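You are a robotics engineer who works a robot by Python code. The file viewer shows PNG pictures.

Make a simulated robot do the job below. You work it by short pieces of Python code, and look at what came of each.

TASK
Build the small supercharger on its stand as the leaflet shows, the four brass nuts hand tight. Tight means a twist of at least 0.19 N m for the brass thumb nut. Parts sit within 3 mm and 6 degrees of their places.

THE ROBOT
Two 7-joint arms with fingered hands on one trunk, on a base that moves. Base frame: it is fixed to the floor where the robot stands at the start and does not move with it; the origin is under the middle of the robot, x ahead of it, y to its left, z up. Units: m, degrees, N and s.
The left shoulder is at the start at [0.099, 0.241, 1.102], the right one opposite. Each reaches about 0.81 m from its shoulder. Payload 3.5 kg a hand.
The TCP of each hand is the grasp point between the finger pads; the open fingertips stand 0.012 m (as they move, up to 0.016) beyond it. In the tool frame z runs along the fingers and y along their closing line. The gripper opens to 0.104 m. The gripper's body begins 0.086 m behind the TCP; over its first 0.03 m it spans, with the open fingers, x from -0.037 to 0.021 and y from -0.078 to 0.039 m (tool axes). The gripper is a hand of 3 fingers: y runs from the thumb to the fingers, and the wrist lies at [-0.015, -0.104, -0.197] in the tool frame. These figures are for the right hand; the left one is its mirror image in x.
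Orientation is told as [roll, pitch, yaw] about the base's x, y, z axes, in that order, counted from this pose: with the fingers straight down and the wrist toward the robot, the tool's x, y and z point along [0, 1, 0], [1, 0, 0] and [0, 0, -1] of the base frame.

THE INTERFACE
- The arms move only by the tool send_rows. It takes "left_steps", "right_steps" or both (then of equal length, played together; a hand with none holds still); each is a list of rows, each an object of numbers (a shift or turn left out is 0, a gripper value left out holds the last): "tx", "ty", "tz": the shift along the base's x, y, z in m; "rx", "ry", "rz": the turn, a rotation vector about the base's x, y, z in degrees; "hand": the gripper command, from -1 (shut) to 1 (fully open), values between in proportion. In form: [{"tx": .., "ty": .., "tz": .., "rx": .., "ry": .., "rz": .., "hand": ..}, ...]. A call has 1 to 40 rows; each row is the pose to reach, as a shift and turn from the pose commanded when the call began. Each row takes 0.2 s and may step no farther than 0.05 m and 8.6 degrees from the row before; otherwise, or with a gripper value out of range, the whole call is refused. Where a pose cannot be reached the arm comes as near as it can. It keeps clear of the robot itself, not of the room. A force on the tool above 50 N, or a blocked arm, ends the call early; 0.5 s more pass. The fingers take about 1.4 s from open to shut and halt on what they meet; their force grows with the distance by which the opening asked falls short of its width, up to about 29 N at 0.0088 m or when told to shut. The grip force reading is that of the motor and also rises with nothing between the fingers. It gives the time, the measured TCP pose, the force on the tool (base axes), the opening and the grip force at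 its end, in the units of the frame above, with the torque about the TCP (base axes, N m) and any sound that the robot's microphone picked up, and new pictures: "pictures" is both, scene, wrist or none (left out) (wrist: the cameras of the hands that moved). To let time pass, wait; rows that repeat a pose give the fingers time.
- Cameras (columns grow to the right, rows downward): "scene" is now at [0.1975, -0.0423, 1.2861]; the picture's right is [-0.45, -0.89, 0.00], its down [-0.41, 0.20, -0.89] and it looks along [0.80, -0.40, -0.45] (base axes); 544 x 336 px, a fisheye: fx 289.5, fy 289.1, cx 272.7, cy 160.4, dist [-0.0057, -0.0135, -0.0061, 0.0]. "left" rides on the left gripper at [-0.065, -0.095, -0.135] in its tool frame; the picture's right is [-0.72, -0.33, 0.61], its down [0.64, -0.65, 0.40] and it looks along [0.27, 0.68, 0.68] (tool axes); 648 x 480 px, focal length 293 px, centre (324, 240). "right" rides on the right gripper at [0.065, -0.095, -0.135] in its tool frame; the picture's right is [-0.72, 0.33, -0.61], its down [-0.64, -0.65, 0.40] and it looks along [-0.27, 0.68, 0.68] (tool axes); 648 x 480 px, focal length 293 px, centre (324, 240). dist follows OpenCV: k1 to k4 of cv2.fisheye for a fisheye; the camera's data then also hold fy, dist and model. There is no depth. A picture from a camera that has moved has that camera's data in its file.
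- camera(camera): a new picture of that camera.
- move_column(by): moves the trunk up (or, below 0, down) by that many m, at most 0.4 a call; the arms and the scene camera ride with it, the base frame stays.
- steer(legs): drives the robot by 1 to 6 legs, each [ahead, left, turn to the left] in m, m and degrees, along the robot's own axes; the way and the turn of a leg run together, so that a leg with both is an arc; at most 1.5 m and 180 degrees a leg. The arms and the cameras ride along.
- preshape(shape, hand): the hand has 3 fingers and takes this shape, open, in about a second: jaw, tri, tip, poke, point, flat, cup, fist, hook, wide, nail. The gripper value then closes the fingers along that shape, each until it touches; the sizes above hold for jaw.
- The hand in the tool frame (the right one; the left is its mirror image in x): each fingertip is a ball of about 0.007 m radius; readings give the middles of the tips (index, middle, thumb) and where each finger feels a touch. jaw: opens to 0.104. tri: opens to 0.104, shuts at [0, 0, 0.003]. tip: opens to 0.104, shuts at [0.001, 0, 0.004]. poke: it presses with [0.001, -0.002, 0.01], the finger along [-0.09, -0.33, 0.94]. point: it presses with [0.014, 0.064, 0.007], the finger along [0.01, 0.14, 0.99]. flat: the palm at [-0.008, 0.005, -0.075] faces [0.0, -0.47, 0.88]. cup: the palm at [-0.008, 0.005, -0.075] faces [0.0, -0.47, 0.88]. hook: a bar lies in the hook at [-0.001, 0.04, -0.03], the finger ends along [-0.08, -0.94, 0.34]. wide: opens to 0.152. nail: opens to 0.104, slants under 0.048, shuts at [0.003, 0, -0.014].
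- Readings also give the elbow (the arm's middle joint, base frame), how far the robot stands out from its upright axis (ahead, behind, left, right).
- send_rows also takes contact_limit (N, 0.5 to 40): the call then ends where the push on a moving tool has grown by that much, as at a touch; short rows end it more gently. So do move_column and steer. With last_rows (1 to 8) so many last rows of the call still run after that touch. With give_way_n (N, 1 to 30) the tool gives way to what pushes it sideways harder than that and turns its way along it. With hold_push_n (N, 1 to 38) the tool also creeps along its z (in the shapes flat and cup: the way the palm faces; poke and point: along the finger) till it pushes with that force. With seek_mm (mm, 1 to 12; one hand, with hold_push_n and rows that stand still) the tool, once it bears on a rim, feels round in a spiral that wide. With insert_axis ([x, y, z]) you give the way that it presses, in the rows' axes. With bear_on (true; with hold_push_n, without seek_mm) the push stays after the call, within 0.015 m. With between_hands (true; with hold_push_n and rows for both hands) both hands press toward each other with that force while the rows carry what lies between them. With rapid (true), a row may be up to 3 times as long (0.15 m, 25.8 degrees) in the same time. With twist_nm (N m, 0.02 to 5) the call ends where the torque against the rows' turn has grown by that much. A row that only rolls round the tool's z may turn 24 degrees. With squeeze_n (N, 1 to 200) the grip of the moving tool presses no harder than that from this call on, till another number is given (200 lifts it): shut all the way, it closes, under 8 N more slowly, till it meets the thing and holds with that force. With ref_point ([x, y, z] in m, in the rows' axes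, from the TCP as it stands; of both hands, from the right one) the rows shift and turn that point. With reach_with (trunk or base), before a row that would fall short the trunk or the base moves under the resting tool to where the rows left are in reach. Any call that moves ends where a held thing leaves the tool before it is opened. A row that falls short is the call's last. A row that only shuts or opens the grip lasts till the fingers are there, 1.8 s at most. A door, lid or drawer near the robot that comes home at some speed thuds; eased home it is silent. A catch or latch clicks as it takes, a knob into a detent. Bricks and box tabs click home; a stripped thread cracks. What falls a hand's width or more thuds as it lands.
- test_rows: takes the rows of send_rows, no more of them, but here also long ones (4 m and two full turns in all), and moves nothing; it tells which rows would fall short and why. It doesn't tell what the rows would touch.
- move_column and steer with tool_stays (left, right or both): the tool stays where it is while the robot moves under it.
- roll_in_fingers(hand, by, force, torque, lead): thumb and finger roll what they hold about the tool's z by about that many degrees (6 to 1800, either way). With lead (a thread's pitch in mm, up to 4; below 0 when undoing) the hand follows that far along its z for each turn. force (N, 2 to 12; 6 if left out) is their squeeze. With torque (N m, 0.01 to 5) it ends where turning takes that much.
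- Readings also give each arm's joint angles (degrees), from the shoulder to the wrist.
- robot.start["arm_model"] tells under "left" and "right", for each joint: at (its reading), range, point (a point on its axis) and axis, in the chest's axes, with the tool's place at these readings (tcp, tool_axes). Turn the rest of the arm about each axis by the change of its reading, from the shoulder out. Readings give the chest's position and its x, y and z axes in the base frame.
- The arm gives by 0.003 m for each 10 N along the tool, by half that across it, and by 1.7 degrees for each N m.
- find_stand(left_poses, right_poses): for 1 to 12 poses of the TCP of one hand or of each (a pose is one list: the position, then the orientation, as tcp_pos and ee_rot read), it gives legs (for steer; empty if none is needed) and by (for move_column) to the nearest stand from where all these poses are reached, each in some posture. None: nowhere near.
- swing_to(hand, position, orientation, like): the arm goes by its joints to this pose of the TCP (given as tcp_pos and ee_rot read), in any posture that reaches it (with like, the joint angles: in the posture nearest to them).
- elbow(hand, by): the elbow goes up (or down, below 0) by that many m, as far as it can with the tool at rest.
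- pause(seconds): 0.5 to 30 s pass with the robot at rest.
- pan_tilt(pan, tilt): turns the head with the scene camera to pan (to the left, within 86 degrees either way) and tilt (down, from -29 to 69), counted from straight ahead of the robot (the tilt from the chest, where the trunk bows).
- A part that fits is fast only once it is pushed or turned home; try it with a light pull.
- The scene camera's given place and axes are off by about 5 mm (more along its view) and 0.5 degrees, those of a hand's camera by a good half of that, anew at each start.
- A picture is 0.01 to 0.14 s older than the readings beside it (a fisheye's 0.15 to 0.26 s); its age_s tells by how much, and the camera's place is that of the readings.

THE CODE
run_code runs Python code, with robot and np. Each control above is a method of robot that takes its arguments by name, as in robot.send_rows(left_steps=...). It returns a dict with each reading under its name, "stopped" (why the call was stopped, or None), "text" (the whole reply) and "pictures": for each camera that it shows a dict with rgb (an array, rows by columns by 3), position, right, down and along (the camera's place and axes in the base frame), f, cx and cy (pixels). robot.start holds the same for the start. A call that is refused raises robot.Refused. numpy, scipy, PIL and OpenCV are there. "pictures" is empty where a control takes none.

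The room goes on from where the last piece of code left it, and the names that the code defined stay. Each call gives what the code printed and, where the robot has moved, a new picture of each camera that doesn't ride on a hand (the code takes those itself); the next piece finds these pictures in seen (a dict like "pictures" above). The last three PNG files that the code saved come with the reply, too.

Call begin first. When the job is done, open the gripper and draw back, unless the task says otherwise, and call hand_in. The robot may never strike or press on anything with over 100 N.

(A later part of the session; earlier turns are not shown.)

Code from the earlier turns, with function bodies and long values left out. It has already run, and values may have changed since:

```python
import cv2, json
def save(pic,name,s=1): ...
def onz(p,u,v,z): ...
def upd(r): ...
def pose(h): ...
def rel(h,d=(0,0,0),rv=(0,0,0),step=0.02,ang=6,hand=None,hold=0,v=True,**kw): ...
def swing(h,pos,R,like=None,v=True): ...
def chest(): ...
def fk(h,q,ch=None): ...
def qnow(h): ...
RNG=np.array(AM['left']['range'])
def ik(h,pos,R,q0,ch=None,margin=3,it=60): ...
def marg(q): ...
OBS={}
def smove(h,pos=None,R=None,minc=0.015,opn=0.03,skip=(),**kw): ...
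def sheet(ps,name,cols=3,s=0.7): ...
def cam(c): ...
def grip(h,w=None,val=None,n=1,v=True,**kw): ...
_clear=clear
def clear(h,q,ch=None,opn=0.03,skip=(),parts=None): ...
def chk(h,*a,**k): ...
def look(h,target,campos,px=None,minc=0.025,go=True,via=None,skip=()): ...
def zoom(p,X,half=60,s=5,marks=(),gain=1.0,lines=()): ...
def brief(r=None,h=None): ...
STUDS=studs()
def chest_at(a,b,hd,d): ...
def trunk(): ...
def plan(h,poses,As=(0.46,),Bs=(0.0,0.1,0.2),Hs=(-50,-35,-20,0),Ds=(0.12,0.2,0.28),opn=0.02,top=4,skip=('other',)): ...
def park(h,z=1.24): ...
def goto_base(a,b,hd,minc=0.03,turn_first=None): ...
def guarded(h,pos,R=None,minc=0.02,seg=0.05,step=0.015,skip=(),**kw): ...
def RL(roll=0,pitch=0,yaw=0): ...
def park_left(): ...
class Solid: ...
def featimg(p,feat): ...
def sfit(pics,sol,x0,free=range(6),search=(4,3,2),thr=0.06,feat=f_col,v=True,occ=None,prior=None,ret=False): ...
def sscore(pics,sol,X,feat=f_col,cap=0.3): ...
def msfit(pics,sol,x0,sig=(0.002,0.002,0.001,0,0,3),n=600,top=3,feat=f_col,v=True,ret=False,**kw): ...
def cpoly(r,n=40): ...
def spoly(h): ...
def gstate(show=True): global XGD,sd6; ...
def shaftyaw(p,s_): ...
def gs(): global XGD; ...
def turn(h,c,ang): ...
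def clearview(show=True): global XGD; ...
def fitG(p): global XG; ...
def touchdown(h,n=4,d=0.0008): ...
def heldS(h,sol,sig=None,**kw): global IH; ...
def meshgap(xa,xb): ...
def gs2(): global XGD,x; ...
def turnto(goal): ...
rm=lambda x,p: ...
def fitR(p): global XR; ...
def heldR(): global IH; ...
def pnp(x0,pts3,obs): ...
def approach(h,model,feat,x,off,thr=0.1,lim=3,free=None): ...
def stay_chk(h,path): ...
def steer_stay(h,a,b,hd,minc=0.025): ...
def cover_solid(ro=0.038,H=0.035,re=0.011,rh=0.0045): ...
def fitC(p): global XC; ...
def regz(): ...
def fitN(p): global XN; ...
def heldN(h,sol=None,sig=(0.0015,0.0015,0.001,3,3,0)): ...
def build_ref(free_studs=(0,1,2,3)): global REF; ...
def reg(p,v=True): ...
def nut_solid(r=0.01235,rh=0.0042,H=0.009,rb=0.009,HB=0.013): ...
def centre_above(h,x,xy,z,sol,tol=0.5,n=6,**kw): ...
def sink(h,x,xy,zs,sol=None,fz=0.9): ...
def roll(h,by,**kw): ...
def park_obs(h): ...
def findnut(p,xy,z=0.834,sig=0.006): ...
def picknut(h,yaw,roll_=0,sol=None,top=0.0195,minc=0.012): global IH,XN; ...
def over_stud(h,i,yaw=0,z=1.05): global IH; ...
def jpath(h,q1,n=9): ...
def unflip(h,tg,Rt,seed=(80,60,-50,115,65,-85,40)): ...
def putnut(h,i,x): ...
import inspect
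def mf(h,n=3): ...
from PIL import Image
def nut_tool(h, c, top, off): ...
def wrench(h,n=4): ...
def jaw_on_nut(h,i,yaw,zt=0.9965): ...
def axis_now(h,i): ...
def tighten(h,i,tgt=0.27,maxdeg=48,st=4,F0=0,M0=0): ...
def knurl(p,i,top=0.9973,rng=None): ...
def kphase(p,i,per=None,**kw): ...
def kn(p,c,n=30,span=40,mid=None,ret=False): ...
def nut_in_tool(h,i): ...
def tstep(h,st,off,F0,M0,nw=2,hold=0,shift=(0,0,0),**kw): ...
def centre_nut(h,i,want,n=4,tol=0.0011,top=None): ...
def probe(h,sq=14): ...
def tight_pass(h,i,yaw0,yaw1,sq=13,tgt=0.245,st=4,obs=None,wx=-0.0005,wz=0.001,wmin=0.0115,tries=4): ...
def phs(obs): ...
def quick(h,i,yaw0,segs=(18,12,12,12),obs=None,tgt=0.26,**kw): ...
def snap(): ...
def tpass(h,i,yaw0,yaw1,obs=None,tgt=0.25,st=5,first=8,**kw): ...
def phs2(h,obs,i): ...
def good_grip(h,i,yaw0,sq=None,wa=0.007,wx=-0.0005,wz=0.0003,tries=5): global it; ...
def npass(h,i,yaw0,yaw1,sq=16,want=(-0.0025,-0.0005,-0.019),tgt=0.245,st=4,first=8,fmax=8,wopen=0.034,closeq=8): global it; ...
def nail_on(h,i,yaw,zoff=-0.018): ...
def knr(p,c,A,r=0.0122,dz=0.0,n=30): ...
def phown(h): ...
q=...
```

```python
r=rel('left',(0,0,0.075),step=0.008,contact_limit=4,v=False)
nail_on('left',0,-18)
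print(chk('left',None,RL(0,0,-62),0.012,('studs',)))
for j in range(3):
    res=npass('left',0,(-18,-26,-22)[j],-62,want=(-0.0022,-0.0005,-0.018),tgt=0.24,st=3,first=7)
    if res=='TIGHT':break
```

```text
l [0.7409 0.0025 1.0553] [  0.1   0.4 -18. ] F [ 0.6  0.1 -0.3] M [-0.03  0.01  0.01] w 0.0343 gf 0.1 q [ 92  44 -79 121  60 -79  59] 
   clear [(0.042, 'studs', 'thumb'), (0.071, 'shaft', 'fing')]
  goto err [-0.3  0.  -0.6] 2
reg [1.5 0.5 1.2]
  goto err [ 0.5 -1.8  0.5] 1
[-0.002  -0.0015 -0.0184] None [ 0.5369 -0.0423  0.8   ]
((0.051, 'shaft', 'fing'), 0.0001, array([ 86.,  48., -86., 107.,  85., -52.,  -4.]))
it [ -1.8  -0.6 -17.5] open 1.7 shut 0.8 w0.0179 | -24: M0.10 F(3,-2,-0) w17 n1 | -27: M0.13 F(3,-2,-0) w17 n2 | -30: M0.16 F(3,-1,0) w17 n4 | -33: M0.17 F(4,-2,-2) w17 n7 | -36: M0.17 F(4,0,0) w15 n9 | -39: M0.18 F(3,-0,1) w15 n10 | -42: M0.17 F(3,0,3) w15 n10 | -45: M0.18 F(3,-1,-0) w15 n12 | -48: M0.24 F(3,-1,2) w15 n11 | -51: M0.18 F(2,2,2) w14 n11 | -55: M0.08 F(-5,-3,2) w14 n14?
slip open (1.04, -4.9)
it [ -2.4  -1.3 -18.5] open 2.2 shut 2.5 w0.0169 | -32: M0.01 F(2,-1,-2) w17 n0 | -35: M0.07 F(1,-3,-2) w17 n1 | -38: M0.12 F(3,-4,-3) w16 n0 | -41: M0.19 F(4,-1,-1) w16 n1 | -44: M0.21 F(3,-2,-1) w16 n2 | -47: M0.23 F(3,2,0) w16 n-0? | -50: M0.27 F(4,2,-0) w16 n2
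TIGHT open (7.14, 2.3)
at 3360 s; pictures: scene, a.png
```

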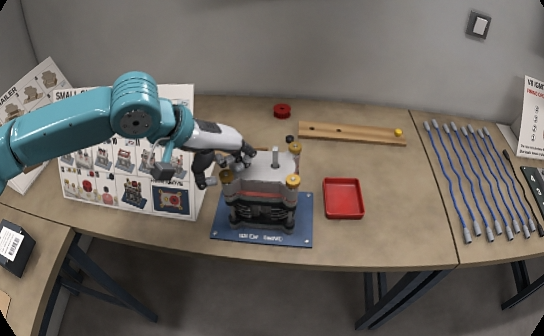

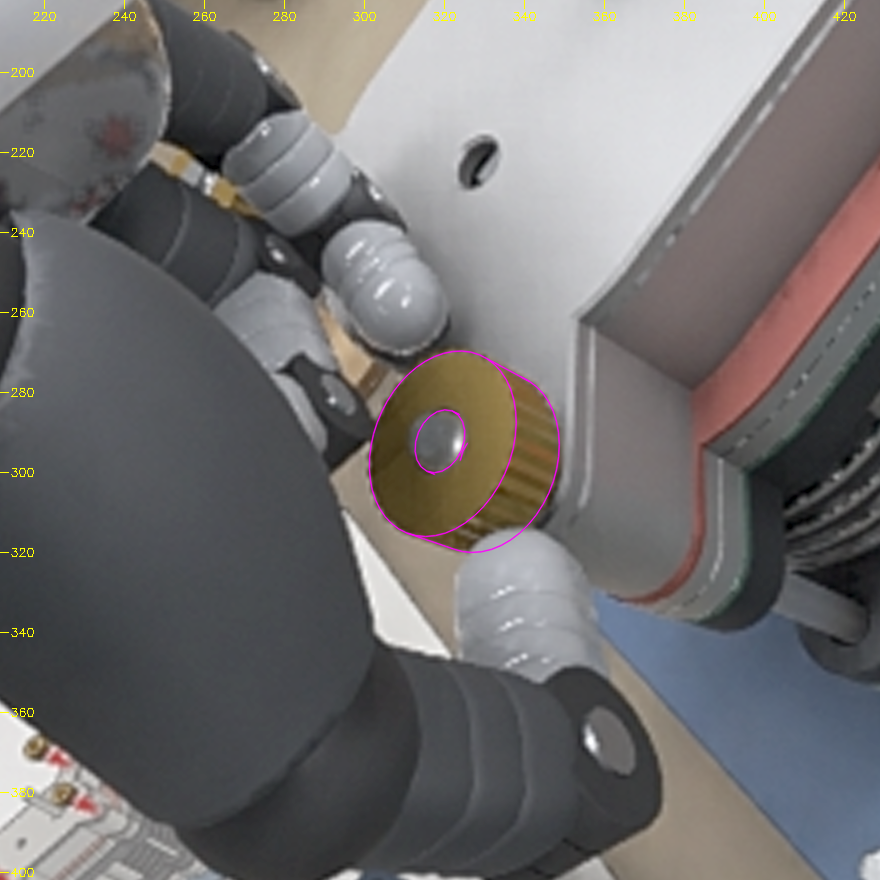

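```python
r=rel('left',(0,0,0.075),step=0.008,contact_limit=4,v=False)
nail_on('left',1,-10)
for j in range(5):
    res=npass('left',1,(-2,-28,-6,-24,-32)[j],-58,want=(-0.0020,-0.0005,-0.018),tgt=0.235,st=3,first=7,fmax=7)
    if res=='TIGHT':break
```

```text
l [0.8278 0.0027 1.0568] [  0.    0.  -10.1] F [0.6 0.5 0.2] M [-0.02 -0.01  0.01] w 0.035 gf 0.1 q [ 98  36 -84 100  61 -74  57] 
   clear [(0.041, 'studs', 'thumb'), (0.072, 'leaf', 'fing')]
  goto err [-1.3  0.1 -0.8] 2
reg [ 0.  -0.8 -0.6]
  goto err [ 0.9  0.1 -1. ] 1
[-0.0015 -0.0013 -0.0183] None [-0.3568  1.1457 -0.1   ]
it [ -1.9  -0.9 -17.7] open -3.4 shut -3.9 w0.0155 | -8: M0.08 F(-0,-3,-0) w16 n1 | -11: M0.13 F(-1,-3,-0) w16 n0 | -14: M0.23 F(-0,-4,-1) w16 n0 | -17: M0.16 F(-6,-4,-0) w14 n6?
slip open (7.48, -4.0)
it [ -1.4  -0.7 -18.2] open -3.1 shut -4.5 w0.0165 | -34: M0.03 F(1,-2,-1) w16 n-0 | -37: M0.10 F(2,-2,0) w16 n-0 | -40: M0.05 F(3,-2,0) w16 n-0 | -43: M0.09 F(3,-1,-0) w16 n0 | -46: M0.14 F(3,0,0) w16 n-0 | -49: M0.19 F(2,-0,0) w16 n-1 | -52: M0.21 F(0,0,0) w16 n-0 | -55: M0.25 F(0,-0,-1) w16 n-0
end open (10.07, -4.2)
it [ -2.3  -0.7 -18.2] open -4.0 shut -4.3 w0.0147 | -12: M0.13 F(1,-3,1) w15 n-0 | -15: M0.24 F(0,-1,-1) w14 n1 | -19: M0.09 F(-5,-2,-0) w14 n2?
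slip open (8.05, -4.5)
it [ -1.8  -0.1 -18.9] open -4.1 shut -4.7 w0.0171 | -30: M0.02 F(2,-3,0) w16 n-1 | -33: M0.03 F(-1,0,0) w17 n-0 | -36: M0.07 F(-1,-2,-0) w16 n-0 | -39: M0.12 F(-1,-4,0) w16 n-0 | -43: M0.13 F(-1,-2,1) w16 n-1 | -45: M0.15 F(-0,-0,0) w16 n-1 | -49: M0.20 F(-0,-2,-0) w16 n-0 | -51: M0.24 F(-1,-0,0) w16 n-1 | -54: M0.28 F(-0,1,0) w16 n-1
TIGHT open (10.77, -3.6)
at 3435 s; pictures: scene, a.png
```

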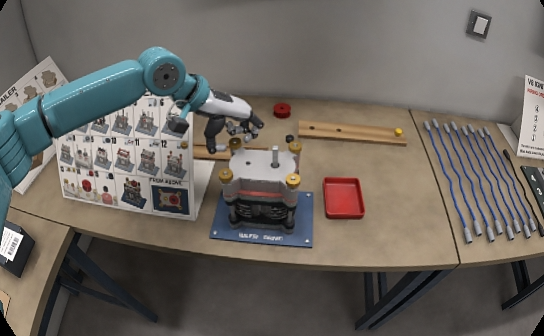

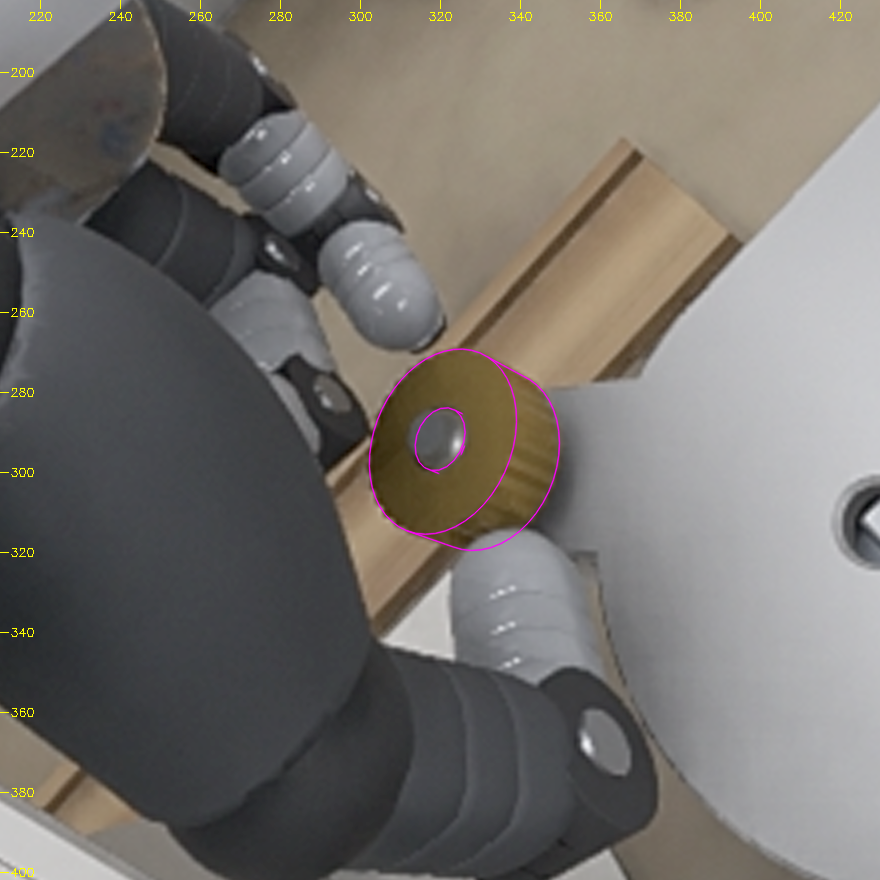

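```python
r=rel('left',(0,0,0.08),step=0.008,contact_limit=4,v=False)
smove('left',(0.76,0.06,1.14),RL(0,0,-20),opn=0.018,minc=0.02,v=False);park('left')
upd(robot.preshape(shape='nail',hand='right'));grip('right',0.034,v=False)
guarded('right',(0.82,-0.15,1.10),RL(0,0,45),minc=0.02)
nail_on('right',2,55)
for yaw in (75,8):print(yaw,chk('right',None,RL(0,0,yaw),0.012,('studs',)))
```

```text
r [ 0.8203 -0.1503  1.0991] [ 0.3 -0.2 45.2] F [0.1 0.4 0.6] M [ 0.01 -0.01  0.02] w 0.0349 gf 0.1 q [ 84  19 -56  87  65 -82  14] 
   clear [(0.083, 'studs', 'fing'), (0.091, 'shaft', 'fing')]
r [ 0.8261 -0.1151  1.055 ] [-0.   0.1 54.9] F [0.4 0.4 0. ] M [-0.04 -0.02 -0.01] w 0.0349 gf 0.0 q [ 80  14 -58  80  67 -77   2] 
   clear [(0.041, 'studs', 'thumb'), (0.052, 'shaft', 'fing')]
  goto err [1.1 1.1 0.4] 1
reg [-0.5  0.3 -1. ]
  goto err [-0.4 -1.   0. ] 1
[ 0.0018  0.0005 -0.0166] None [ 1.0205  0.4226 -0.5   ]
75 ((0.038, 'shaft', 'fing'), 0.0001, array([ 75.,  13., -60.,  69.,  78., -71., -29.]))
8 ((0.028, 'shaft', 'thumb'), 0.0, array([ 72.,  10., -65.,  88.,  32., -88.,  56.]))
at 3463 s; pictures: scene, a.png
```

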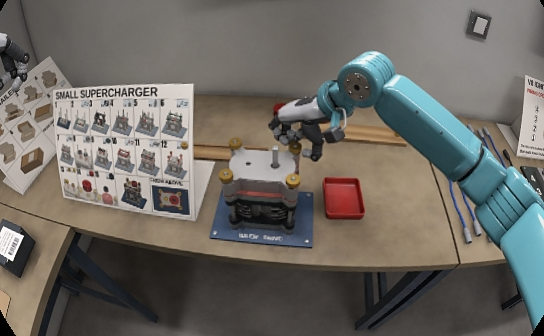

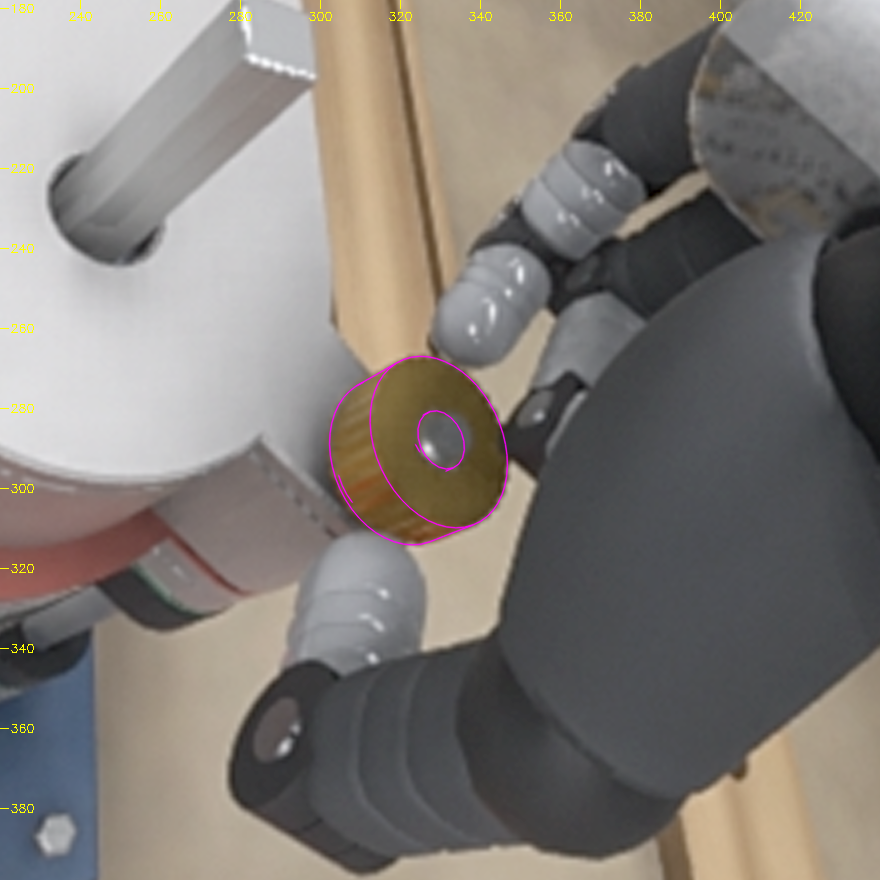

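```python
for j in range(4):
    res=npass('right',2,(60,52,66,46)[j],10,want=(-0.0020,-0.0005,-0.018),tgt=0.24,st=3,first=7,fmax=7)
    if res=='TIGHT':break
```

```text
it [  0.9  -0.6 -17. ] open 5.4 shut -4.4 w0.0151 | 53: M0.04 F(0,-5,-3) w14 n6 | 49: M0.07 F(-1,-7,-6) w14 n9
slip open (2.83, 1.0)
it [  1.2   0.5 -18.6] open 5.6 shut -5.7 w0.0154 | 45: M0.03 F(1,-4,-2) w14 n0 | 42: M0.18 F(-0,-5,-1) w14 n0 | 39: M0.21 F(1,-3,-2) w15 n-0 | 37: M0.30 F(1,-4,0) w14 n-0
TIGHT open (7.07, 5.5)
at 3489 s; pictures: scene
```

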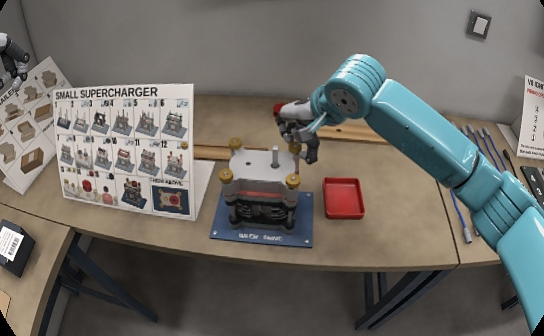

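```python
r=rel('right',(0,0,0.08),step=0.008,contact_limit=4,v=False)
import os;print(os.getcwd(),sorted(os.listdir('.')))
L_=OBS['leaf'].data;lo=L_[L_[:,2]<0.83];print(lo[np.argsort(lo[:,0])[:3]],L_[L_[:,2]>1.085][[0,-1]])
```

```text
/workdir/runs/start0 ['.link', '.mark', '.new', '.shown', 'a.png', 'a1.png', 'a2.png', 'a3.png', 'b.png', 'c.png', 'left.png', 'now.json', 'pics', 'printed.txt', 'right.png', 'scene.png']
[[0.737  0.085  0.82  ]
 [0.7372 0.0973 0.82  ]
 [0.7375 0.1097 0.82  ]] [[0.895 0.08  1.092]
 [0.903 0.512 1.092]]
at 3492 s; pictures: scene
```

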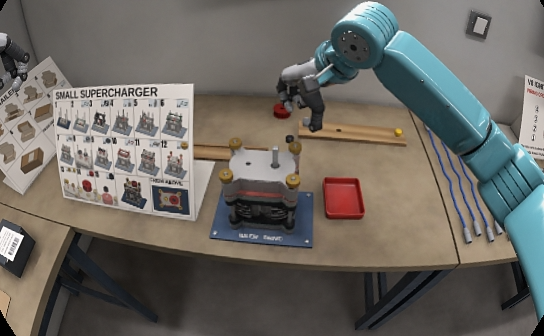

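```python
smove('right',(0.79,-0.2,1.14),RL(0,0,25),opn=0.018,minc=0.02,v=False);park('right')
goto_base(0.27,0.1,0)
grip('left',val=-0.9,v=False)
p=look('left',(0.765,0.40,0.868),(0.655,0.39,0.97),minc=0.025)
if p is None:p=look('left',(0.765,0.40,0.868),(0.63,0.38,1.0),minc=0.025)
def leafview(p,b0,b1,t0,t1,res=5000):
    O=np.array([0.737,0.085,0.82]);U=np.array([0.895,0.08,1.092])-O;U/=np.linalg.norm(U);V=np.array([0.008,0.432,0]);V/=np.linalg.norm(V)
    bs=np.arange(b1,b0,-1/res)-0.085;ts=np.arange(t1,t0,-1/res);P=O+bs[None,:,None]*V+ts[:,None,None]*U
    d=P-p['position'];z=d@p['along'];u=p['cx']+p['f']*(d@p['right'])/z;v=p['cy']+p['f']*(d@p['down'])/z
    return cv2.remap(p['rgb'],u.astype('f4'),v.astype('f4'),cv2.INTER_CUBIC)
import cv2
Image.fromarray(leafview(p,0.26,0.53,0.0,0.11,6500)).save('a.png')
```

```text
base [0.271  0.1034 0.6   ] (0.277, 'leaf', 'fing', 'left')
no look pose 1
look [0.7055 0.4798 0.8879] [ 5. -7. 17.] (0.046, 'leaf', 'fing') [  83.6   76.2 -109.   127.7   18.9  -66.3   91.1]
at 3504 s; pictures: scene, a.png
```

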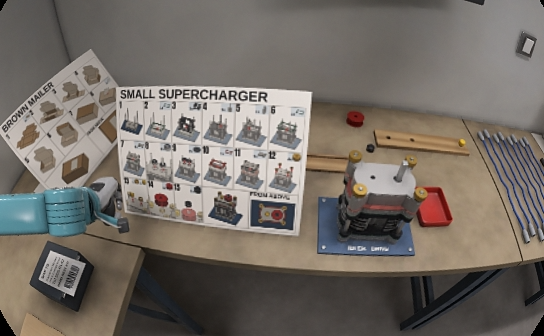

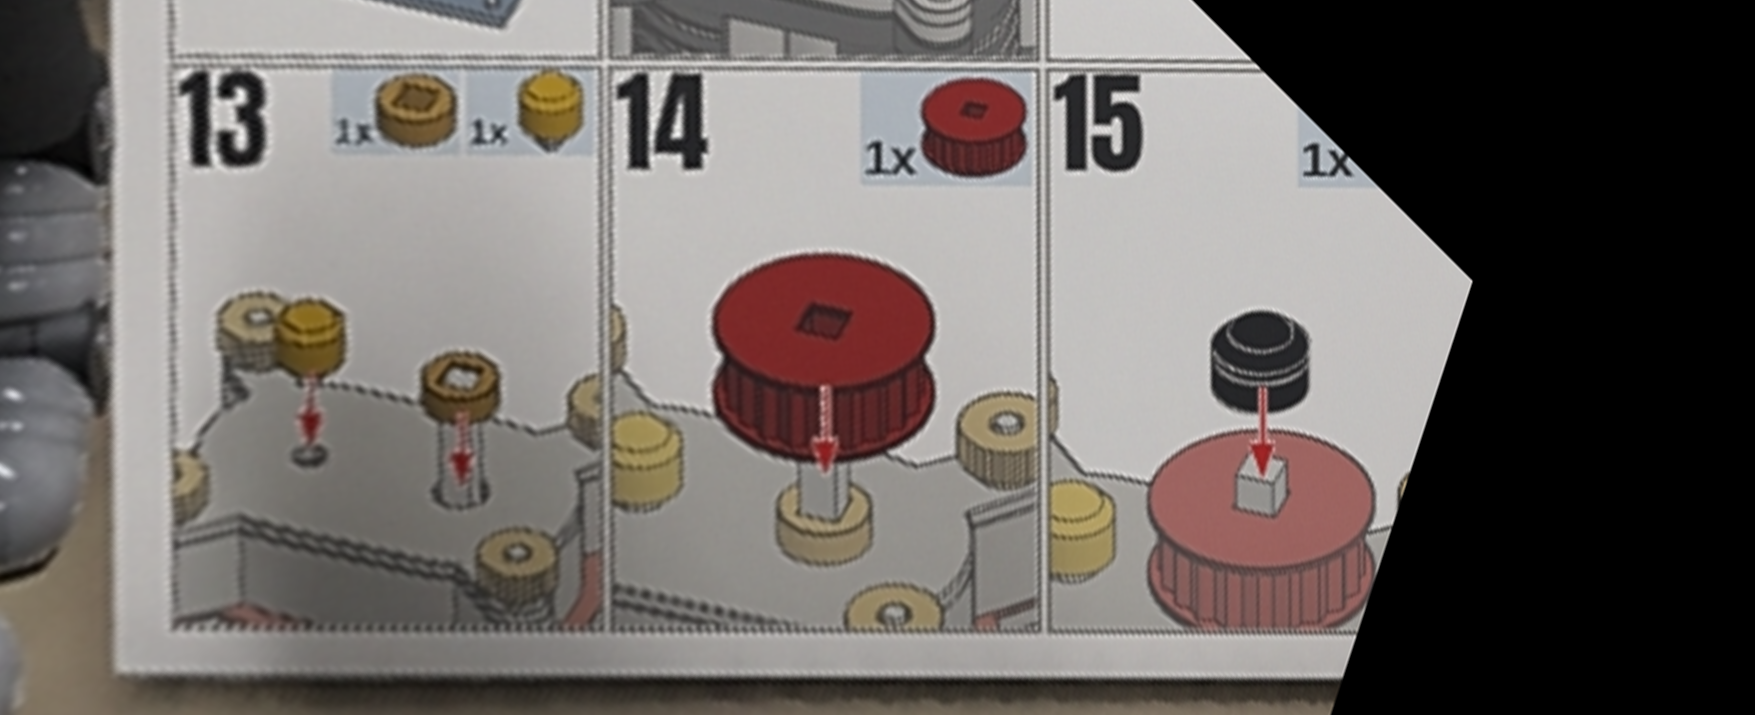

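```python
guarded('left',(0.68,0.45,1.05),RL(0,0,0),minc=0.02)
park('left');brief(h='left')
SPX=np.array([1.0976,0.4199,0.827])
for yaw in (-90,-60,-30,0):
    R=RL(0,0,yaw);print(yaw)
    o=plan('left',[(np.r_[SPX[:2],0.811],R),(np.r_[SPX[:2],0.9],R)],As=(0.455,),Bs=(0.2,),Hs=(-55,-45,-35),Ds=(0.12,0.2),top=2)
```

```text
l [0.6796 0.4481 1.0475] [ 0.1 -0.3 -0.1] F [0.4 0.5 0.3] M [ 0.01 -0.01  0.02] w 0.006 gf 0.2 q [102  88 -89 136  66 -69  52] 
   clear [(0.144, 'box', 'thumb'), (0.148, 'leaf', 'fing')]
l [0.6314 0.4878 1.2383] [-0.2  0.1 -9.5] F [ 0.1  1.  -0.2] M [ 0.03 -0.02  0.01] w 0.006 gf 0.0 q [119  86 -65 120 100 -97  27] 
-90
(np.float64(21.5), (0.455, 0.2, -55, 0.2), (0.02, 'leaf', 'fore'), 3) [[-11, 69, -29, 34, 160, -63, -123], [-63, 72, 32, 60, 147, -59, -108]]
(np.float64(19.5), (0.455, 0.2, -45, 0.12), (0.018, 'leaf', 'fore'), 3) [[5, 86, -45, 60, 161, -55, -113], [33, 100, -69, 72, 161, -56, -106]]
-60
(54.0, (0.455, 0.2, -55, 0.12), (0.044, 'leaf', 'cam'), 31) [[13, 101, -89, 79, 53, 39, 39], [11, 116, -87, 89, 49, 41, 45]]
(54.0, (0.455, 0.2, -55, 0.2), (0.044, 'leaf', 'cam'), 38) [[28, 85, -109, 61, 54, 40, 40], [33, 102, -102, 79, 38, 33, 49]]
-30
(43.0, (0.455, 0.2, -55, 0.2), (0.033, 'leaf', 'fore'), 29) [[40, 90, -118, 79, 102, 25, 15], [46, 108, -110, 95, 98, 12, 9]]
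(25.0, (0.455, 0.2, -45, 0.2), (0.015, 'leaf', 'fore'), 33) [[47, 84, -108, 78, 106, 11, 0], [13, 100, -67, 93, 131, 6, -25]]
0
(np.float64(29.4), (0.455, 0.2, -55, 0.2), (0.022, 'leaf', 'fore'), 15) [[20, 90, -92, 89, -16, -30, 157], [21, 106, -88, 105, -8, -28, 148]]
(18.0, (0.455, 0.2, -45, 0.2), (0.008, 'leaf', 'fore'), 22) [[65, 82, -125, 87, 1, -29, 133], [76, 99, -118, 103, 24, -34, 98]]
at 3510 s; pictures: scene
```

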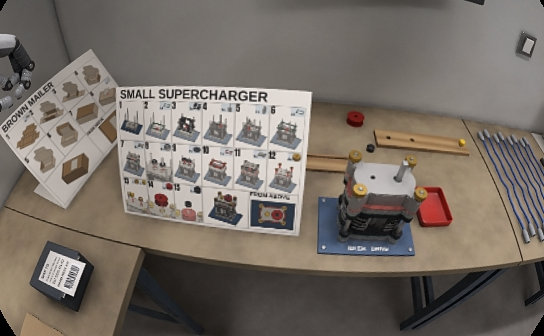

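```python
upd(robot.elbow(hand='left',by=-0.05));print(qnow('left'))
goto_base(0.455,0.195,-35,turn_first=True)
grip('left',0.036,v=False)
guarded('left',(1.04,0.42,1.17),RL(0,0,-45),minc=0.03)
print(stay_chk('left',[(0.455,0.195,-52)]))
```

```text
[  72.2   70.4   -6.   119.2   91.6 -115.8   28.8]
base [  0.4552   0.192  -35.3   ] (0.046, 'leaf', 'up', 'left')
l [1.0381 0.4199 1.1696] [  0.2   0.2 -44.9] F [-0.1 -0.6 -0.5] M [0.01 0.   0.  ] w 0.0351 gf 0.1 q [   4   73   54  106   86 -106   -4] 
   clear [(0.062, 'leaf', 'up'), (0.182, 'wall', 'palm')]
((0.034, 'leaf', 'up', 'left'), np.float64(0.0001), array([ -43.,   58.,  110.,  107.,   91., -112.,  -10.]))
at 3524 s; pictures: scene
```

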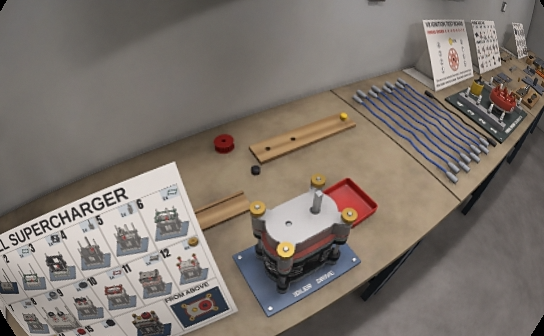

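```python
upd(robot.elbow(hand='left',by=0.1));print(qnow('left'),clear('left',qnow('left'),opn=0.018)[:2])
upd(robot.move_column(by=0.08,tool_stays='left'));print(trunk(),qnow('left'),pose('left')[0],clear('left',qnow('left'),opn=0.018)[:2])
print(stay_chk('left',[(0.455,0.195,-52)]))
```

```text
[-54.4  76.4  96.8 106.7  97.2 -88.9  -4.8] [(0.13, 'leaf', 'thumb'), (0.181, 'wall', 'palm')]
0.2 [-59.4  72.2  83.2 110.1  93.1 -74.2  -7. ] [1.0369 0.4196 1.1703] [(0.129, 'leaf', 'thumb'), (0.182, 'wall', 'palm')]
((0.128, 'leaf', 'thumb', 'left'), np.float64(0.0), array([-59.,  47.,  98., 114.,  92., -87., -14.]))
at 3528 s; pictures: scene
```

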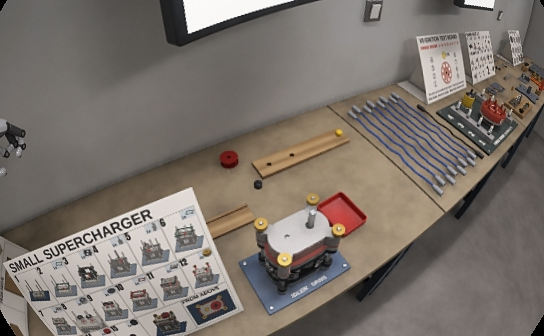

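```python
print(RNG.T)
ch=chest_at(0.455,0.195,-52,0.2)
for nm,q0 in (('now',np.array([-59.,47,98,114,92,-87,-14])),('norm',np.array([90.,100,-70,110,90,-80,10]))):
  for yaw in (-45,-60,-80):
    q=q0;w=(9,);em=0
    for s in np.linspace(0,1,12):
        pos=(1-s)*np.array([1.037,0.42,1.17])+s*np.r_[SPX[:2],0.811];q,e=ik('left',pos,RL(0,0,-45+(yaw+45)*s),q,ch);em=max(em,e);w=min(w,_clear('left',q,ch,0.018,('other',))[0])
    print(nm,yaw,q.round(),round(em,4),w)
```

```text
[[ -66.  -23. -147.    2. -164. -115. -172.]
 [ 170.  147.  147.  144.  164.  115.  172.]]
now -45 [-28.  39.  40.  70.  81. -48. -54.] 0.0002 (-0.043, 'leaf', 'fore')
now -60 [-23.  43.  38.  60.  90. -57. -75.] 0.0001 (-0.044, 'leaf', 'fore')
now -80 [-13.  50.  30.  44.  97. -70. -99.] 0.0001 (-0.041, 'leaf', 'fore')
norm -45 [ 149.  138. -144.   70.   87.  -43.  -53.] 0.0002 (-0.04, 'leaf', 'fore')
norm -60 [ 155.  135. -144.   61.   94.  -55.  -75.] 0.0002 (-0.042, 'leaf', 'fore')
norm -80 [ 167.  132. -144.   46.   90.  -72.  -97.] 0.003 (-0.038, 'leaf', 'fore')
at 3528 s; pictures: none, as the robot has not moved
```

```python
rng=np.random.default_rng(0)
def fam(h,pos,R,ch,n=60,opn=0.018):
    out=[]
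    for k in range(n):
        q,e=ik(h,pos,R,rng.uniform(RNG[:,0],RNG[:,1]),ch,it=40)
        if e<1e-3 and q[3]>20:out.append((_clear(h,q,ch,opn,('other',))[0],round(marg(q)),q.round(),fk(h,q,ch)[2][3].round(2)))
    return sorted(out,key=lambda o:-o[0][0]-min(o[1],20)*0.0005)
for hd in (-52,-60):
  ch=chest_at(0.455,0.195,hd,0.2)
  for yaw in (-50,-65):
    print(hd,yaw)
    for o in fam('left',np.r_[SPX[:2],0.811],RL(0,0,yaw),ch,n=120)[:5]:print('  ',o)
```

```text
-52 -50
   ((0.037, 'leaf', 'cam'), 28, array([  43.,   86., -119.,   67.,   60.,   31.,   38.]), array([0.92, 0.48, 1.26]))
   ((0.037, 'leaf', 'cam'), 33, array([  39.,   86., -114.,   67.,   59.,   30.,   39.]), array([0.92, 0.48, 1.26]))
   ((0.037, 'leaf', 'cam'), 35, array([  37.,   86., -112.,   67.,   59.,   30.,   39.]), array([0.92, 0.48, 1.26]))
   ((0.036, 'leaf', 'fore'), 61, array([ -1.,  86., -69.,  67.,  51.,  28.,  42.]), array([0.91, 0.49, 1.25]))
   ((0.036, 'leaf', 'fore'), 61, array([ -0.,  86., -70.,  67.,  51.,  28.,  43.]), array([0.91, 0.49, 1.25]))
-52 -65
   ((0.048, 'leaf', 'cam'), 23, array([  46.,   81., -124.,   57., -134.,  -42., -136.]), array([0.92, 0.47, 1.24]))
   ((0.048, 'leaf', 'cam'), 20, array([  47.,   81., -127.,   57., -133.,  -42., -137.]), array([0.92, 0.46, 1.24]))
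   ((0.047, 'leaf', 'fore'), 25, array([  34.,   82., -109.,   57., -139.,  -41., -134.]), array([0.92, 0.47, 1.24]))
   ((0.048, 'leaf', 'cam'), 18, array([  49.,   81., -129.,   57., -132.,  -43., -137.]), array([0.92, 0.46, 1.24]))
   ((0.047, 'leaf', 'fore'), 26, array([  38.,   82., -114.,   57., -138.,  -41., -135.]), array([0.92, 0.47, 1.24]))
-60 -50
   ((0.037, 'leaf', 'cam'), 26, array([ -39.,   86.,  -47.,   66., -110.,  -39., -146.]), array([0.94, 0.44, 1.26]))
   ((0.037, 'leaf', 'cam'), 50, array([-16.,  87., -73.,  66.,  73.,  41.,  33.]), array([0.94, 0.44, 1.26]))
   ((0.037, 'leaf', 'cam'), 31, array([-35.,  86., -52.,  66.,  71.,  40.,  34.]), array([0.94, 0.44, 1.26]))
   ((0.037, 'leaf', 'cam'), 25, array([ -11.,   87.,  -79.,   66., -106.,  -41., -147.]), array([0.94, 0.43, 1.26]))
   ((0.037, 'leaf', 'cam'), 25, array([   2.,   87.,  -92.,   66., -105.,  -42., -147.]), array([0.94, 0.43, 1.26]))
-60 -65
   ((0.048, 'leaf', 'cam'), 23, array([  27.,   82., -124.,   55., -114.,  -53., -145.]), array([0.95, 0.42, 1.24]))
   ((0.048, 'leaf', 'cam'), 30, array([  22.,   83., -117.,   55.,   64.,   52.,   36.]), array([0.94, 0.42, 1.24]))
   ((0.048, 'leaf', 'cam'), 29, array([  12.,   83., -104.,   55., -119.,  -51., -143.]), array([0.94, 0.43, 1.24]))
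   ((0.048, 'leaf', 'cam'), 53, array([  2.,  83., -93.,  55.,  59.,  50.,  37.]), array([0.94, 0.43, 1.24]))
   ((0.048, 'leaf', 'cam'), 45, array([-21.,  83., -64.,  55.,  51.,  47.,  40.]), array([0.93, 0.44, 1.24]))
at 3528 s; pictures: none, as the robot has not moved
```

```python
steer_stay('left',0.455,0.195,-53)
q0=qnow('left');print(q0,fk('left',q0)[2][3])
ch=chest()
qg,e=ik('left',np.r_[SPX[:2],0.811],RL(0,0,-55),[0,86,-72,65,52,32,42],ch);print(qg.round(),e,clear('left',qg,opn=0.018)[:2])
q=qg;QS={}
for z in (0.85,0.9,0.95,1.0,1.05,1.1):
    q,e=ik('left',np.r_[SPX[:2],z],RL(0,0,-55),q,ch);QS[z]=q.copy();print(z,q.round(),round(e,4),clear('left',q,opn=0.018)[:1],jpath('left',q,n=17))
```

```text
((0.128, 'leaf', 'thumb', 'left'), np.float64(0.0), array([-59.,  45.,  99., 113.,  92., -88., -15.]))
None [  0.4487   0.1899 -52.3   ] [-59.9  44.9  99.2 112.8  92.9 -87.2 -15.3]
[-59.9  44.9  99.2 112.8  92.9 -87.2 -15.3] [0.7482 0.5875 1.2194]
[  1.  85. -73.  64.  45.  32.  45.] 0.0001861550490334305 [(0.038, 'leaf', 'fore'), (0.053, 'table', 'palm')]
0.85 [ -0.  93. -73.  72.  50.  32.  43.] 0.0001 [(0.046, 'leaf', 'cam')] (0.034, 'leaf', 'fore')
0.9 [ -1. 103. -74.  81.  53.  33.  43.] 0.0001 [(0.053, 'leaf', 'cam')] (0.053, 'leaf', 'cam')
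0.95 [ -1. 112. -75.  87.  54.  35.  45.] 0.0001 [(0.061, 'leaf', 'cam')] (0.058, 'leaf', 'cam')
1.0 [ -2. 120. -76.  92.  54.  38.  49.] 0.0001 [(0.072, 'leaf', 'cam')] (0.059, 'leaf', 'cam')
1.05 [ -3. 128. -76.  95.  52.  42.  53.] 0.0001 [(0.103, 'leaf', 'cam')] (0.061, 'leaf', 'cam')
1.1 [ -3. 135. -77.  96.  51.  48.  58.] 0.0001 [(0.124, 'wall', 'palm')] (0.064, 'leaf', 'cam')
at 3531 s; pictures: scene
```

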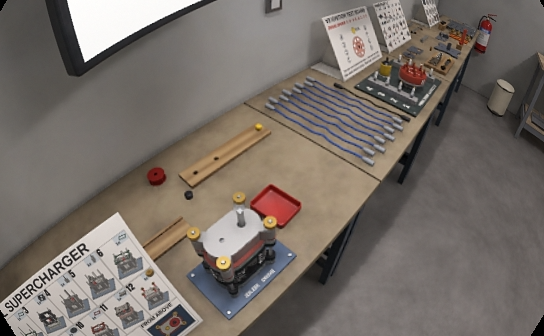

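```python
def jswing(h,q1,n=5,minc=0.04):
    q0=qnow(h);w=jpath(h,q1,n=21)
    if w[0]<minc:raise RuntimeError(str(w))
    for s in np.linspace(0,1,n+1)[1:]:
        qm=q0+s*(np.array(q1)-q0);pm,Rm,_,_=fk(h,qm,chest());w=jpath(h,qm,n=6)
        if w[0]<minc:raise RuntimeError(str(w))
        r=swing(h,pm,Rm,like=qm,v=False);print(qm.round(),qnow(h).round(),pose(h)[0],w,r['stopped'])
        if r['stopped']:raise RuntimeError('stopped')
q0=qnow('left');q1=QS[1.1]
for s in np.linspace(0,1,9):
    q=q0+s*(q1-q0);pm,Rm,pts,_=fk('left',q);print(pm.round(3),pts[3].round(2),clear('left',q,opn=0.018)[0])
```

```text
[1.037 0.425 1.169] [0.75 0.59 1.22] (0.128, 'leaf', 'thumb')
[1.089 0.309 1.122] [0.81 0.56 1.22] (0.103, 'leaf', 'up')
[1.105 0.205 1.08 ] [0.86 0.53 1.23] (0.083, 'leaf', 'up')
[1.101 0.136 1.038] [0.9  0.5  1.25] (0.094, 'leaf', 'cam')
[1.094 0.113 1.001] [0.93 0.47 1.29] (0.068, 'leaf', 'cam')
[1.097 0.138 0.978] [0.94 0.45 1.34] (0.065, 'leaf', 'cam')
[1.109 0.207 0.983] [0.93 0.43 1.39] (0.077, 'leaf', 'cam')
[1.117 0.307 1.023] [0.91 0.43 1.44] (0.098, 'leaf', 'cam')
[1.098 0.42  1.1  ] [0.87 0.42 1.49] (0.124, 'wall', 'palm')
at 3531 s; pictures: none, as the robot has not moved
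```

```python
print([ [c for c in clear('left',q0+s*(q1-q0),opn=0.018) if c[1]=='monitor'][0] for s in np.linspace(0,1,9)])
jswing('left',QS[1.1],n=8,minc=0.05)
brief(h='left')
```

```text
[(0.316, 'monitor', 'fing'), (0.217, 'monitor', 'palm'), (0.149, 'monitor', 'palm'), (0.136, 'monitor', 'wrist'), (0.149, 'monitor', 'wrist'), (0.179, 'monitor', 'wrist'), (0.214, 'monitor', 'palm'), (0.252, 'monitor', 'palm'), (0.319, 'monitor', 'palm')]
[-53.  56.  77. 111.  88. -70.  -6.] [-52.  56.  76. 111.  87. -71.  -6.] [1.0883 0.309  1.1223] (0.103, 'leaf', 'up') None
[-46.  68.  55. 108.  82. -53.   3.] [-45.  67.  56. 109.  82. -54.   3.] [1.1045 0.2046 1.0825] (0.086, 'leaf', 'up') None
[-39.  79.  33. 106.  77. -37.  12.] [-41.  80.  34. 106.  77. -36.  13.] [1.1018 0.1342 1.0378] (0.083, 'leaf', 'up') None
[-32.  90.  11. 104.  72. -20.  21.] [-42.  90.  21. 104.  71. -20.  22.] [1.0933 0.1118 1.0011] (0.068, 'leaf', 'cam') None
[-25. 101. -11. 102.  67.  -3.  31.] [-34.  98.  -2. 100.  66.  -4.  28.] [1.0966 0.1363 0.9789] (0.061, 'leaf', 'cam') None
[-18. 113. -33. 100.  61.  14.  40.] [-16. 112. -34. 100.  60.  14.  41.] [1.1085 0.2063 0.9981] (0.064, 'leaf', 'cam') None
[-11. 124. -55.  98.  56.  31.  49.] [-10. 124. -56.  98.  56.  31.  49.] [1.1173 0.3062 1.0392] (0.083, 'leaf', 'cam') None
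[ -3. 135. -77.  96.  51.  48.  58.] [ -4. 136. -78.  96.  52.  48.  57.] [1.0977 0.4206 1.1136] (0.11, 'wall', 'palm') None
l [1.0977 0.4206 1.1136] [  0.2  -0.5 -54.9] F [ 0.7 -0.5  0. ] M [-0.04 -0.01 -0.01] w 0.0351 gf 0.0 q [ -4 136 -78  96  52  48  57]
at 3542 s; pictures: scene
```

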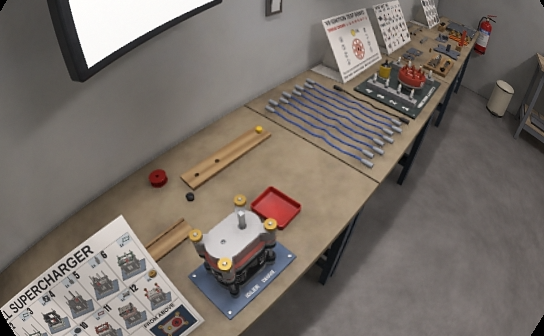

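```python
print(trunk())
guarded('left',np.r_[SPX[:2],1.0],RL(0,0,-55),minc=0.03,seg=0.04)
p1=cam('left')
guarded('left',np.r_[SPX[:2],0.88],RL(0,0,-55),minc=0.03,seg=0.04)
p2=cam('left')
sheet([zoom(p,SPX,60,7,gain=1.6) for p in (p1,p2)],'a.png',2,1)
Image.fromarray(p2['rgb']).save('b.png')
```

```text
0.21099999999999997
l [1.0969 0.4221 0.9989] [ -0.4   0.  -55. ] F [-0.  -0.2  0.3] M [-0.02 -0.01  0.01] w 0.0351 gf 0.0 q [ -3 118 -75  90  54  38  48] 
   clear [(0.073, 'leaf', 'cam'), (0.124, 'wall', 'palm')]
l [1.0961 0.4207 0.8804] [ -0.3   0.  -55.6] F [-0.7 -0.1 -0.1] M [-0.    0.01 -0.02] w 0.0351 gf 0.2 q [ -3  96 -72  75  51  33  43] 
   clear [(0.049, 'leaf', 'cam'), (0.122, 'table', 'palm')]
at 3549 s; pictures: scene, a.png, b.png
```

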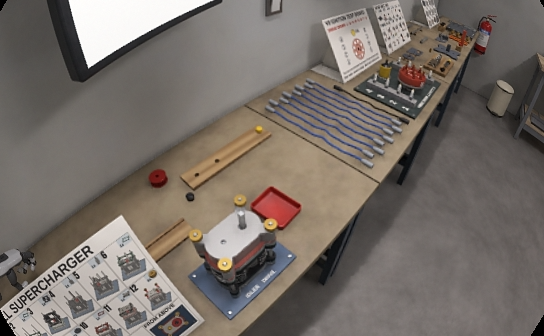

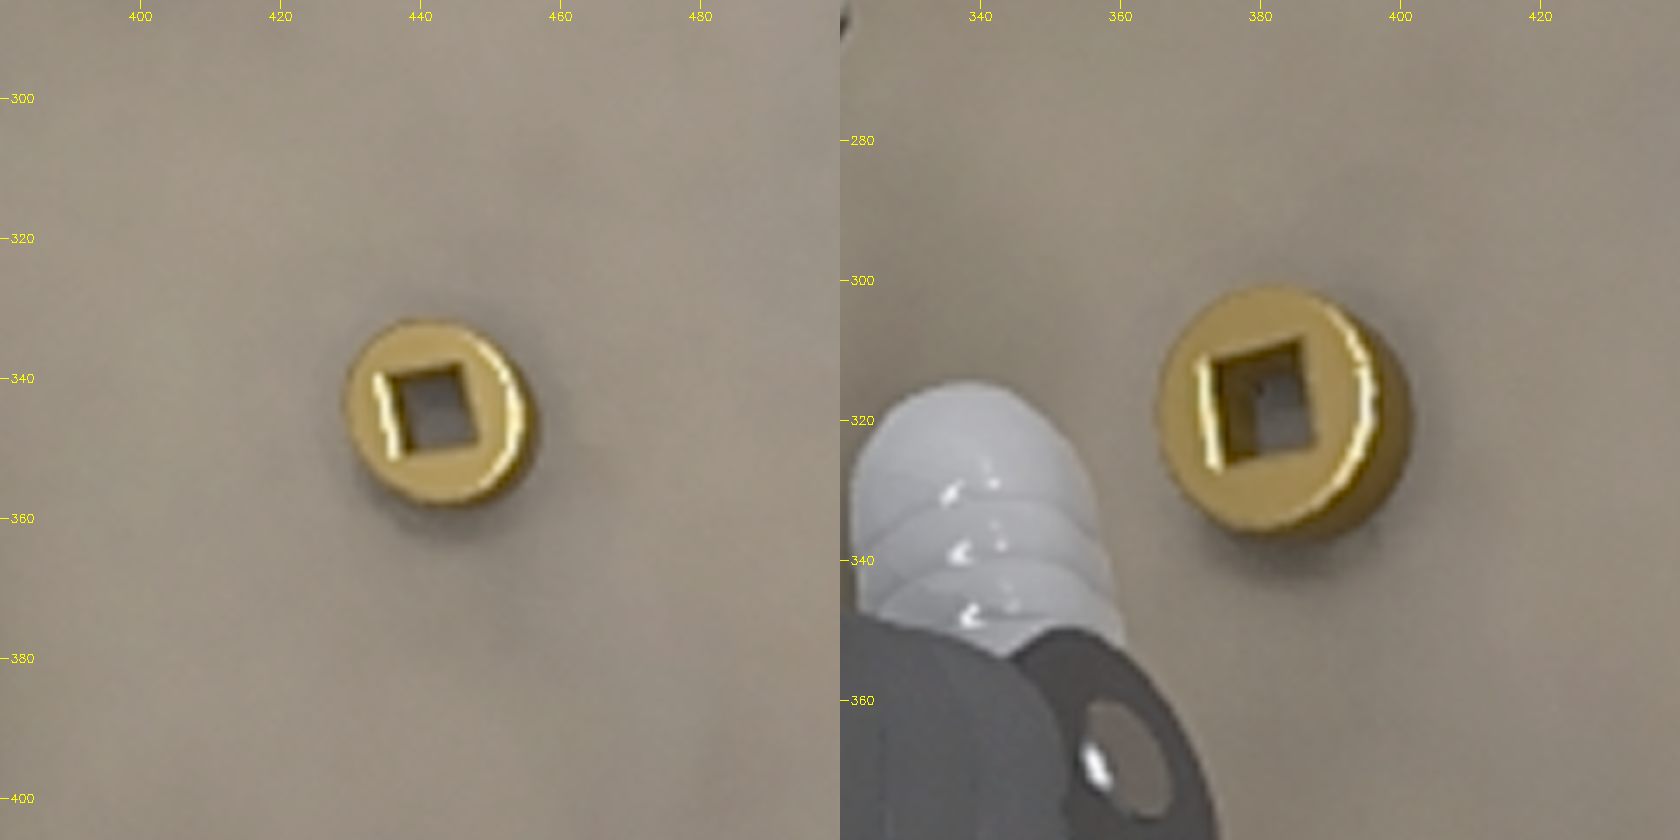

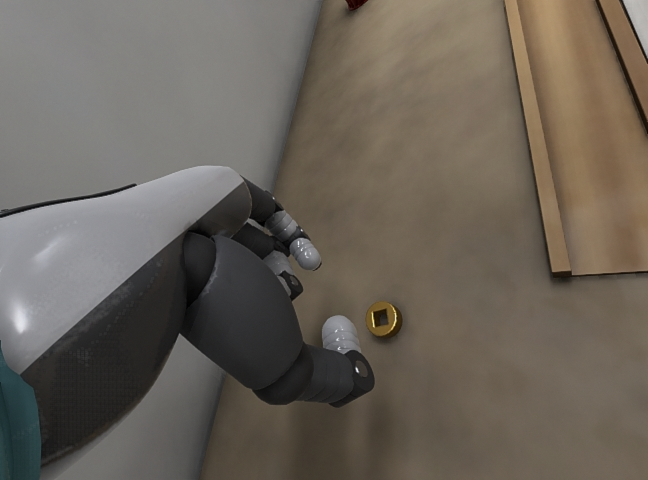

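```python
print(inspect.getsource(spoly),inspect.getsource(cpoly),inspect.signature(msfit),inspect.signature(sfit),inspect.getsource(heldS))
a=onz(p2,372,311.5,0.828);b=onz(p2,385.5,308.5,0.828);c=onz(p2,388,323.5,0.828);d=onz(p2,374.5,327,0.828)
print(a,b,c,d,[np.linalg.norm(u-v).round(4) for u,v in((a,b),(b,c),(c,d),(d,a))],[np.degrees(np.arctan2(*(v-u)[1::-1]))%90 for u,v in((a,b),(b,c),(c,d),(d,a))])
```

```text
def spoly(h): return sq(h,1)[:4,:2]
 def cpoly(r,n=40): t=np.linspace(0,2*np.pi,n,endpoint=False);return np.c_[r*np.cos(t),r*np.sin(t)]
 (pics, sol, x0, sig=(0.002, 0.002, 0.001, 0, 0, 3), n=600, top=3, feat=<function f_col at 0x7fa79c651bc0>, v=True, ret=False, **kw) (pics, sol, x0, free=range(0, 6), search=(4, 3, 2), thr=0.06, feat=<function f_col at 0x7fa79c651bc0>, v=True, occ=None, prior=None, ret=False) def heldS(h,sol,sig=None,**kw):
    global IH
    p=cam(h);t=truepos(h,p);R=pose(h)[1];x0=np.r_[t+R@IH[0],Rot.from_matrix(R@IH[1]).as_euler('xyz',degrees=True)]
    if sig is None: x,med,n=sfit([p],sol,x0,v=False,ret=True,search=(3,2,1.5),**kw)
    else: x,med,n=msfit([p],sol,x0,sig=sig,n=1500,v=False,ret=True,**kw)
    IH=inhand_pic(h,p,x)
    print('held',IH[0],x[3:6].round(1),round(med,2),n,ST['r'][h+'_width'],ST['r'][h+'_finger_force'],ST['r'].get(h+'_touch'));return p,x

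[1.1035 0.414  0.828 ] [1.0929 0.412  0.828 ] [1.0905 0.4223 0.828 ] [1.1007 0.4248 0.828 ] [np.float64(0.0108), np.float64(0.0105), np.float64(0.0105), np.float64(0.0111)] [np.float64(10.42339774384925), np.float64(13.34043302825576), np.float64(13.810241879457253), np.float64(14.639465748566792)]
at 3549 s; pictures: none, as the robot has not moved
```

```python
print(spoly(0.00505))
def mkSP(r,hh,s=0.00505): return Solid([([cpoly(r),spoly(s)],-hh,0)])
best=[]
for r_ in (0.0112,0.0117,0.0122,0.0127):
  for hh in (0.006,0.007,0.008,0.009,0.010):
    S=mkSP(r_,hh);x,med,n=sfit([p2],S,np.r_[1.097,0.4183,0.82+hh,0,0,13],free=[0,1,5],search=(4,3,2),v=False,ret=True)
    best.append((round(float(sscore([p2],S,x)),3) if True else 0,round(med,2),r_,hh,x))
for b in sorted(best,key=lambda b:-b[0])[:6]:print(b)
_,_,r_,hh,XS=sorted(best,key=lambda b:-b[0])[0];SPC=mkSP(r_,hh)
save(zoom(p2,XS[:3],32,14,lines=SPC(XS,p2),gain=1.6),'a.png')
```

```text
[[ 0.005  0.005]
 [-0.005  0.005]
 [-0.005 -0.005]
 [ 0.005 -0.005]]
(0.3, 0.44, 0.0117, 0.007, array([ 1.0969,  0.4181,  0.827 ,  0.    ,  0.    , 11.4045]))
(0.3, 0.33, 0.0117, 0.01, array([ 1.0957,  0.4186,  0.83  ,  0.    ,  0.    , 12.2782]))
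(0.3, 0.2, 0.0122, 0.007, array([ 1.0971,  0.4181,  0.827 ,  0.    ,  0.    , 11.13  ]))
(0.3, 0.35, 0.0122, 0.01, array([ 1.0957,  0.4185,  0.83  ,  0.    ,  0.    , 10.5097]))
(0.299, 0.41, 0.0117, 0.008, array([ 1.0965,  0.4183,  0.828 ,  0.    ,  0.    , 11.3694]))
(0.299, 0.33, 0.0117, 0.009, array([ 1.0961,  0.4185,  0.829 ,  0.    ,  0.    , 11.7568]))
at 3549 s; pictures: a.png
```

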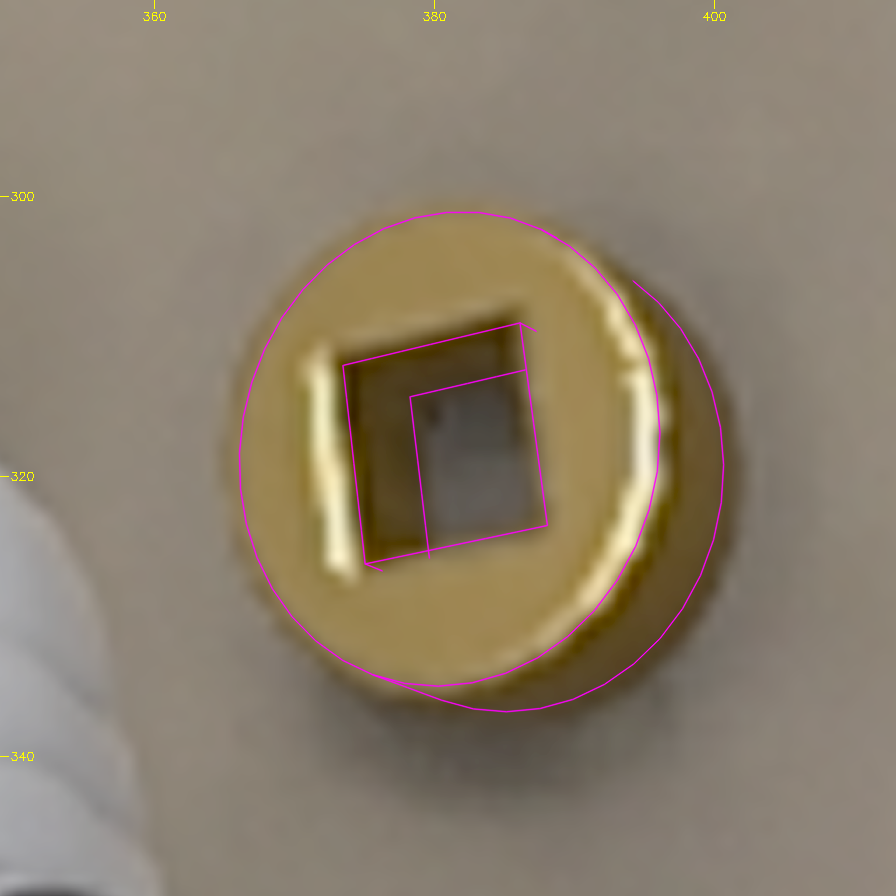

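```python
SPC=mkSP(0.0123,0.008)
XS=sfit([p2],SPC,np.r_[1.0965,0.4183,0.828,0,0,11.5],free=[0,1,5],search=(3,2),v=False);print(XS)
for yaw in (-65,-72,-78):
    print(yaw,chk('left',np.r_[XS[:2],0.811],RL(0,0,yaw),0.018))
```

```text
[ 1.0967  0.4182  0.828   0.      0.     10.8042]
-65 ((0.037, 'leaf', 'fore'), 0.0001, array([  0.,  80., -68.,  53.,  27.,  39.,  52.]))
-72 ((0.036, 'leaf', 'fore'), 0.0001, array([  2.,  77., -66.,  47.,  17.,  45.,  54.]))
-78 ((0.034, 'leaf', 'fore'), 0.0001, array([  5.,  75., -66.,  41.,  10.,  51.,  54.]))
at 3549 s; pictures: none, as the robot has not moved
```

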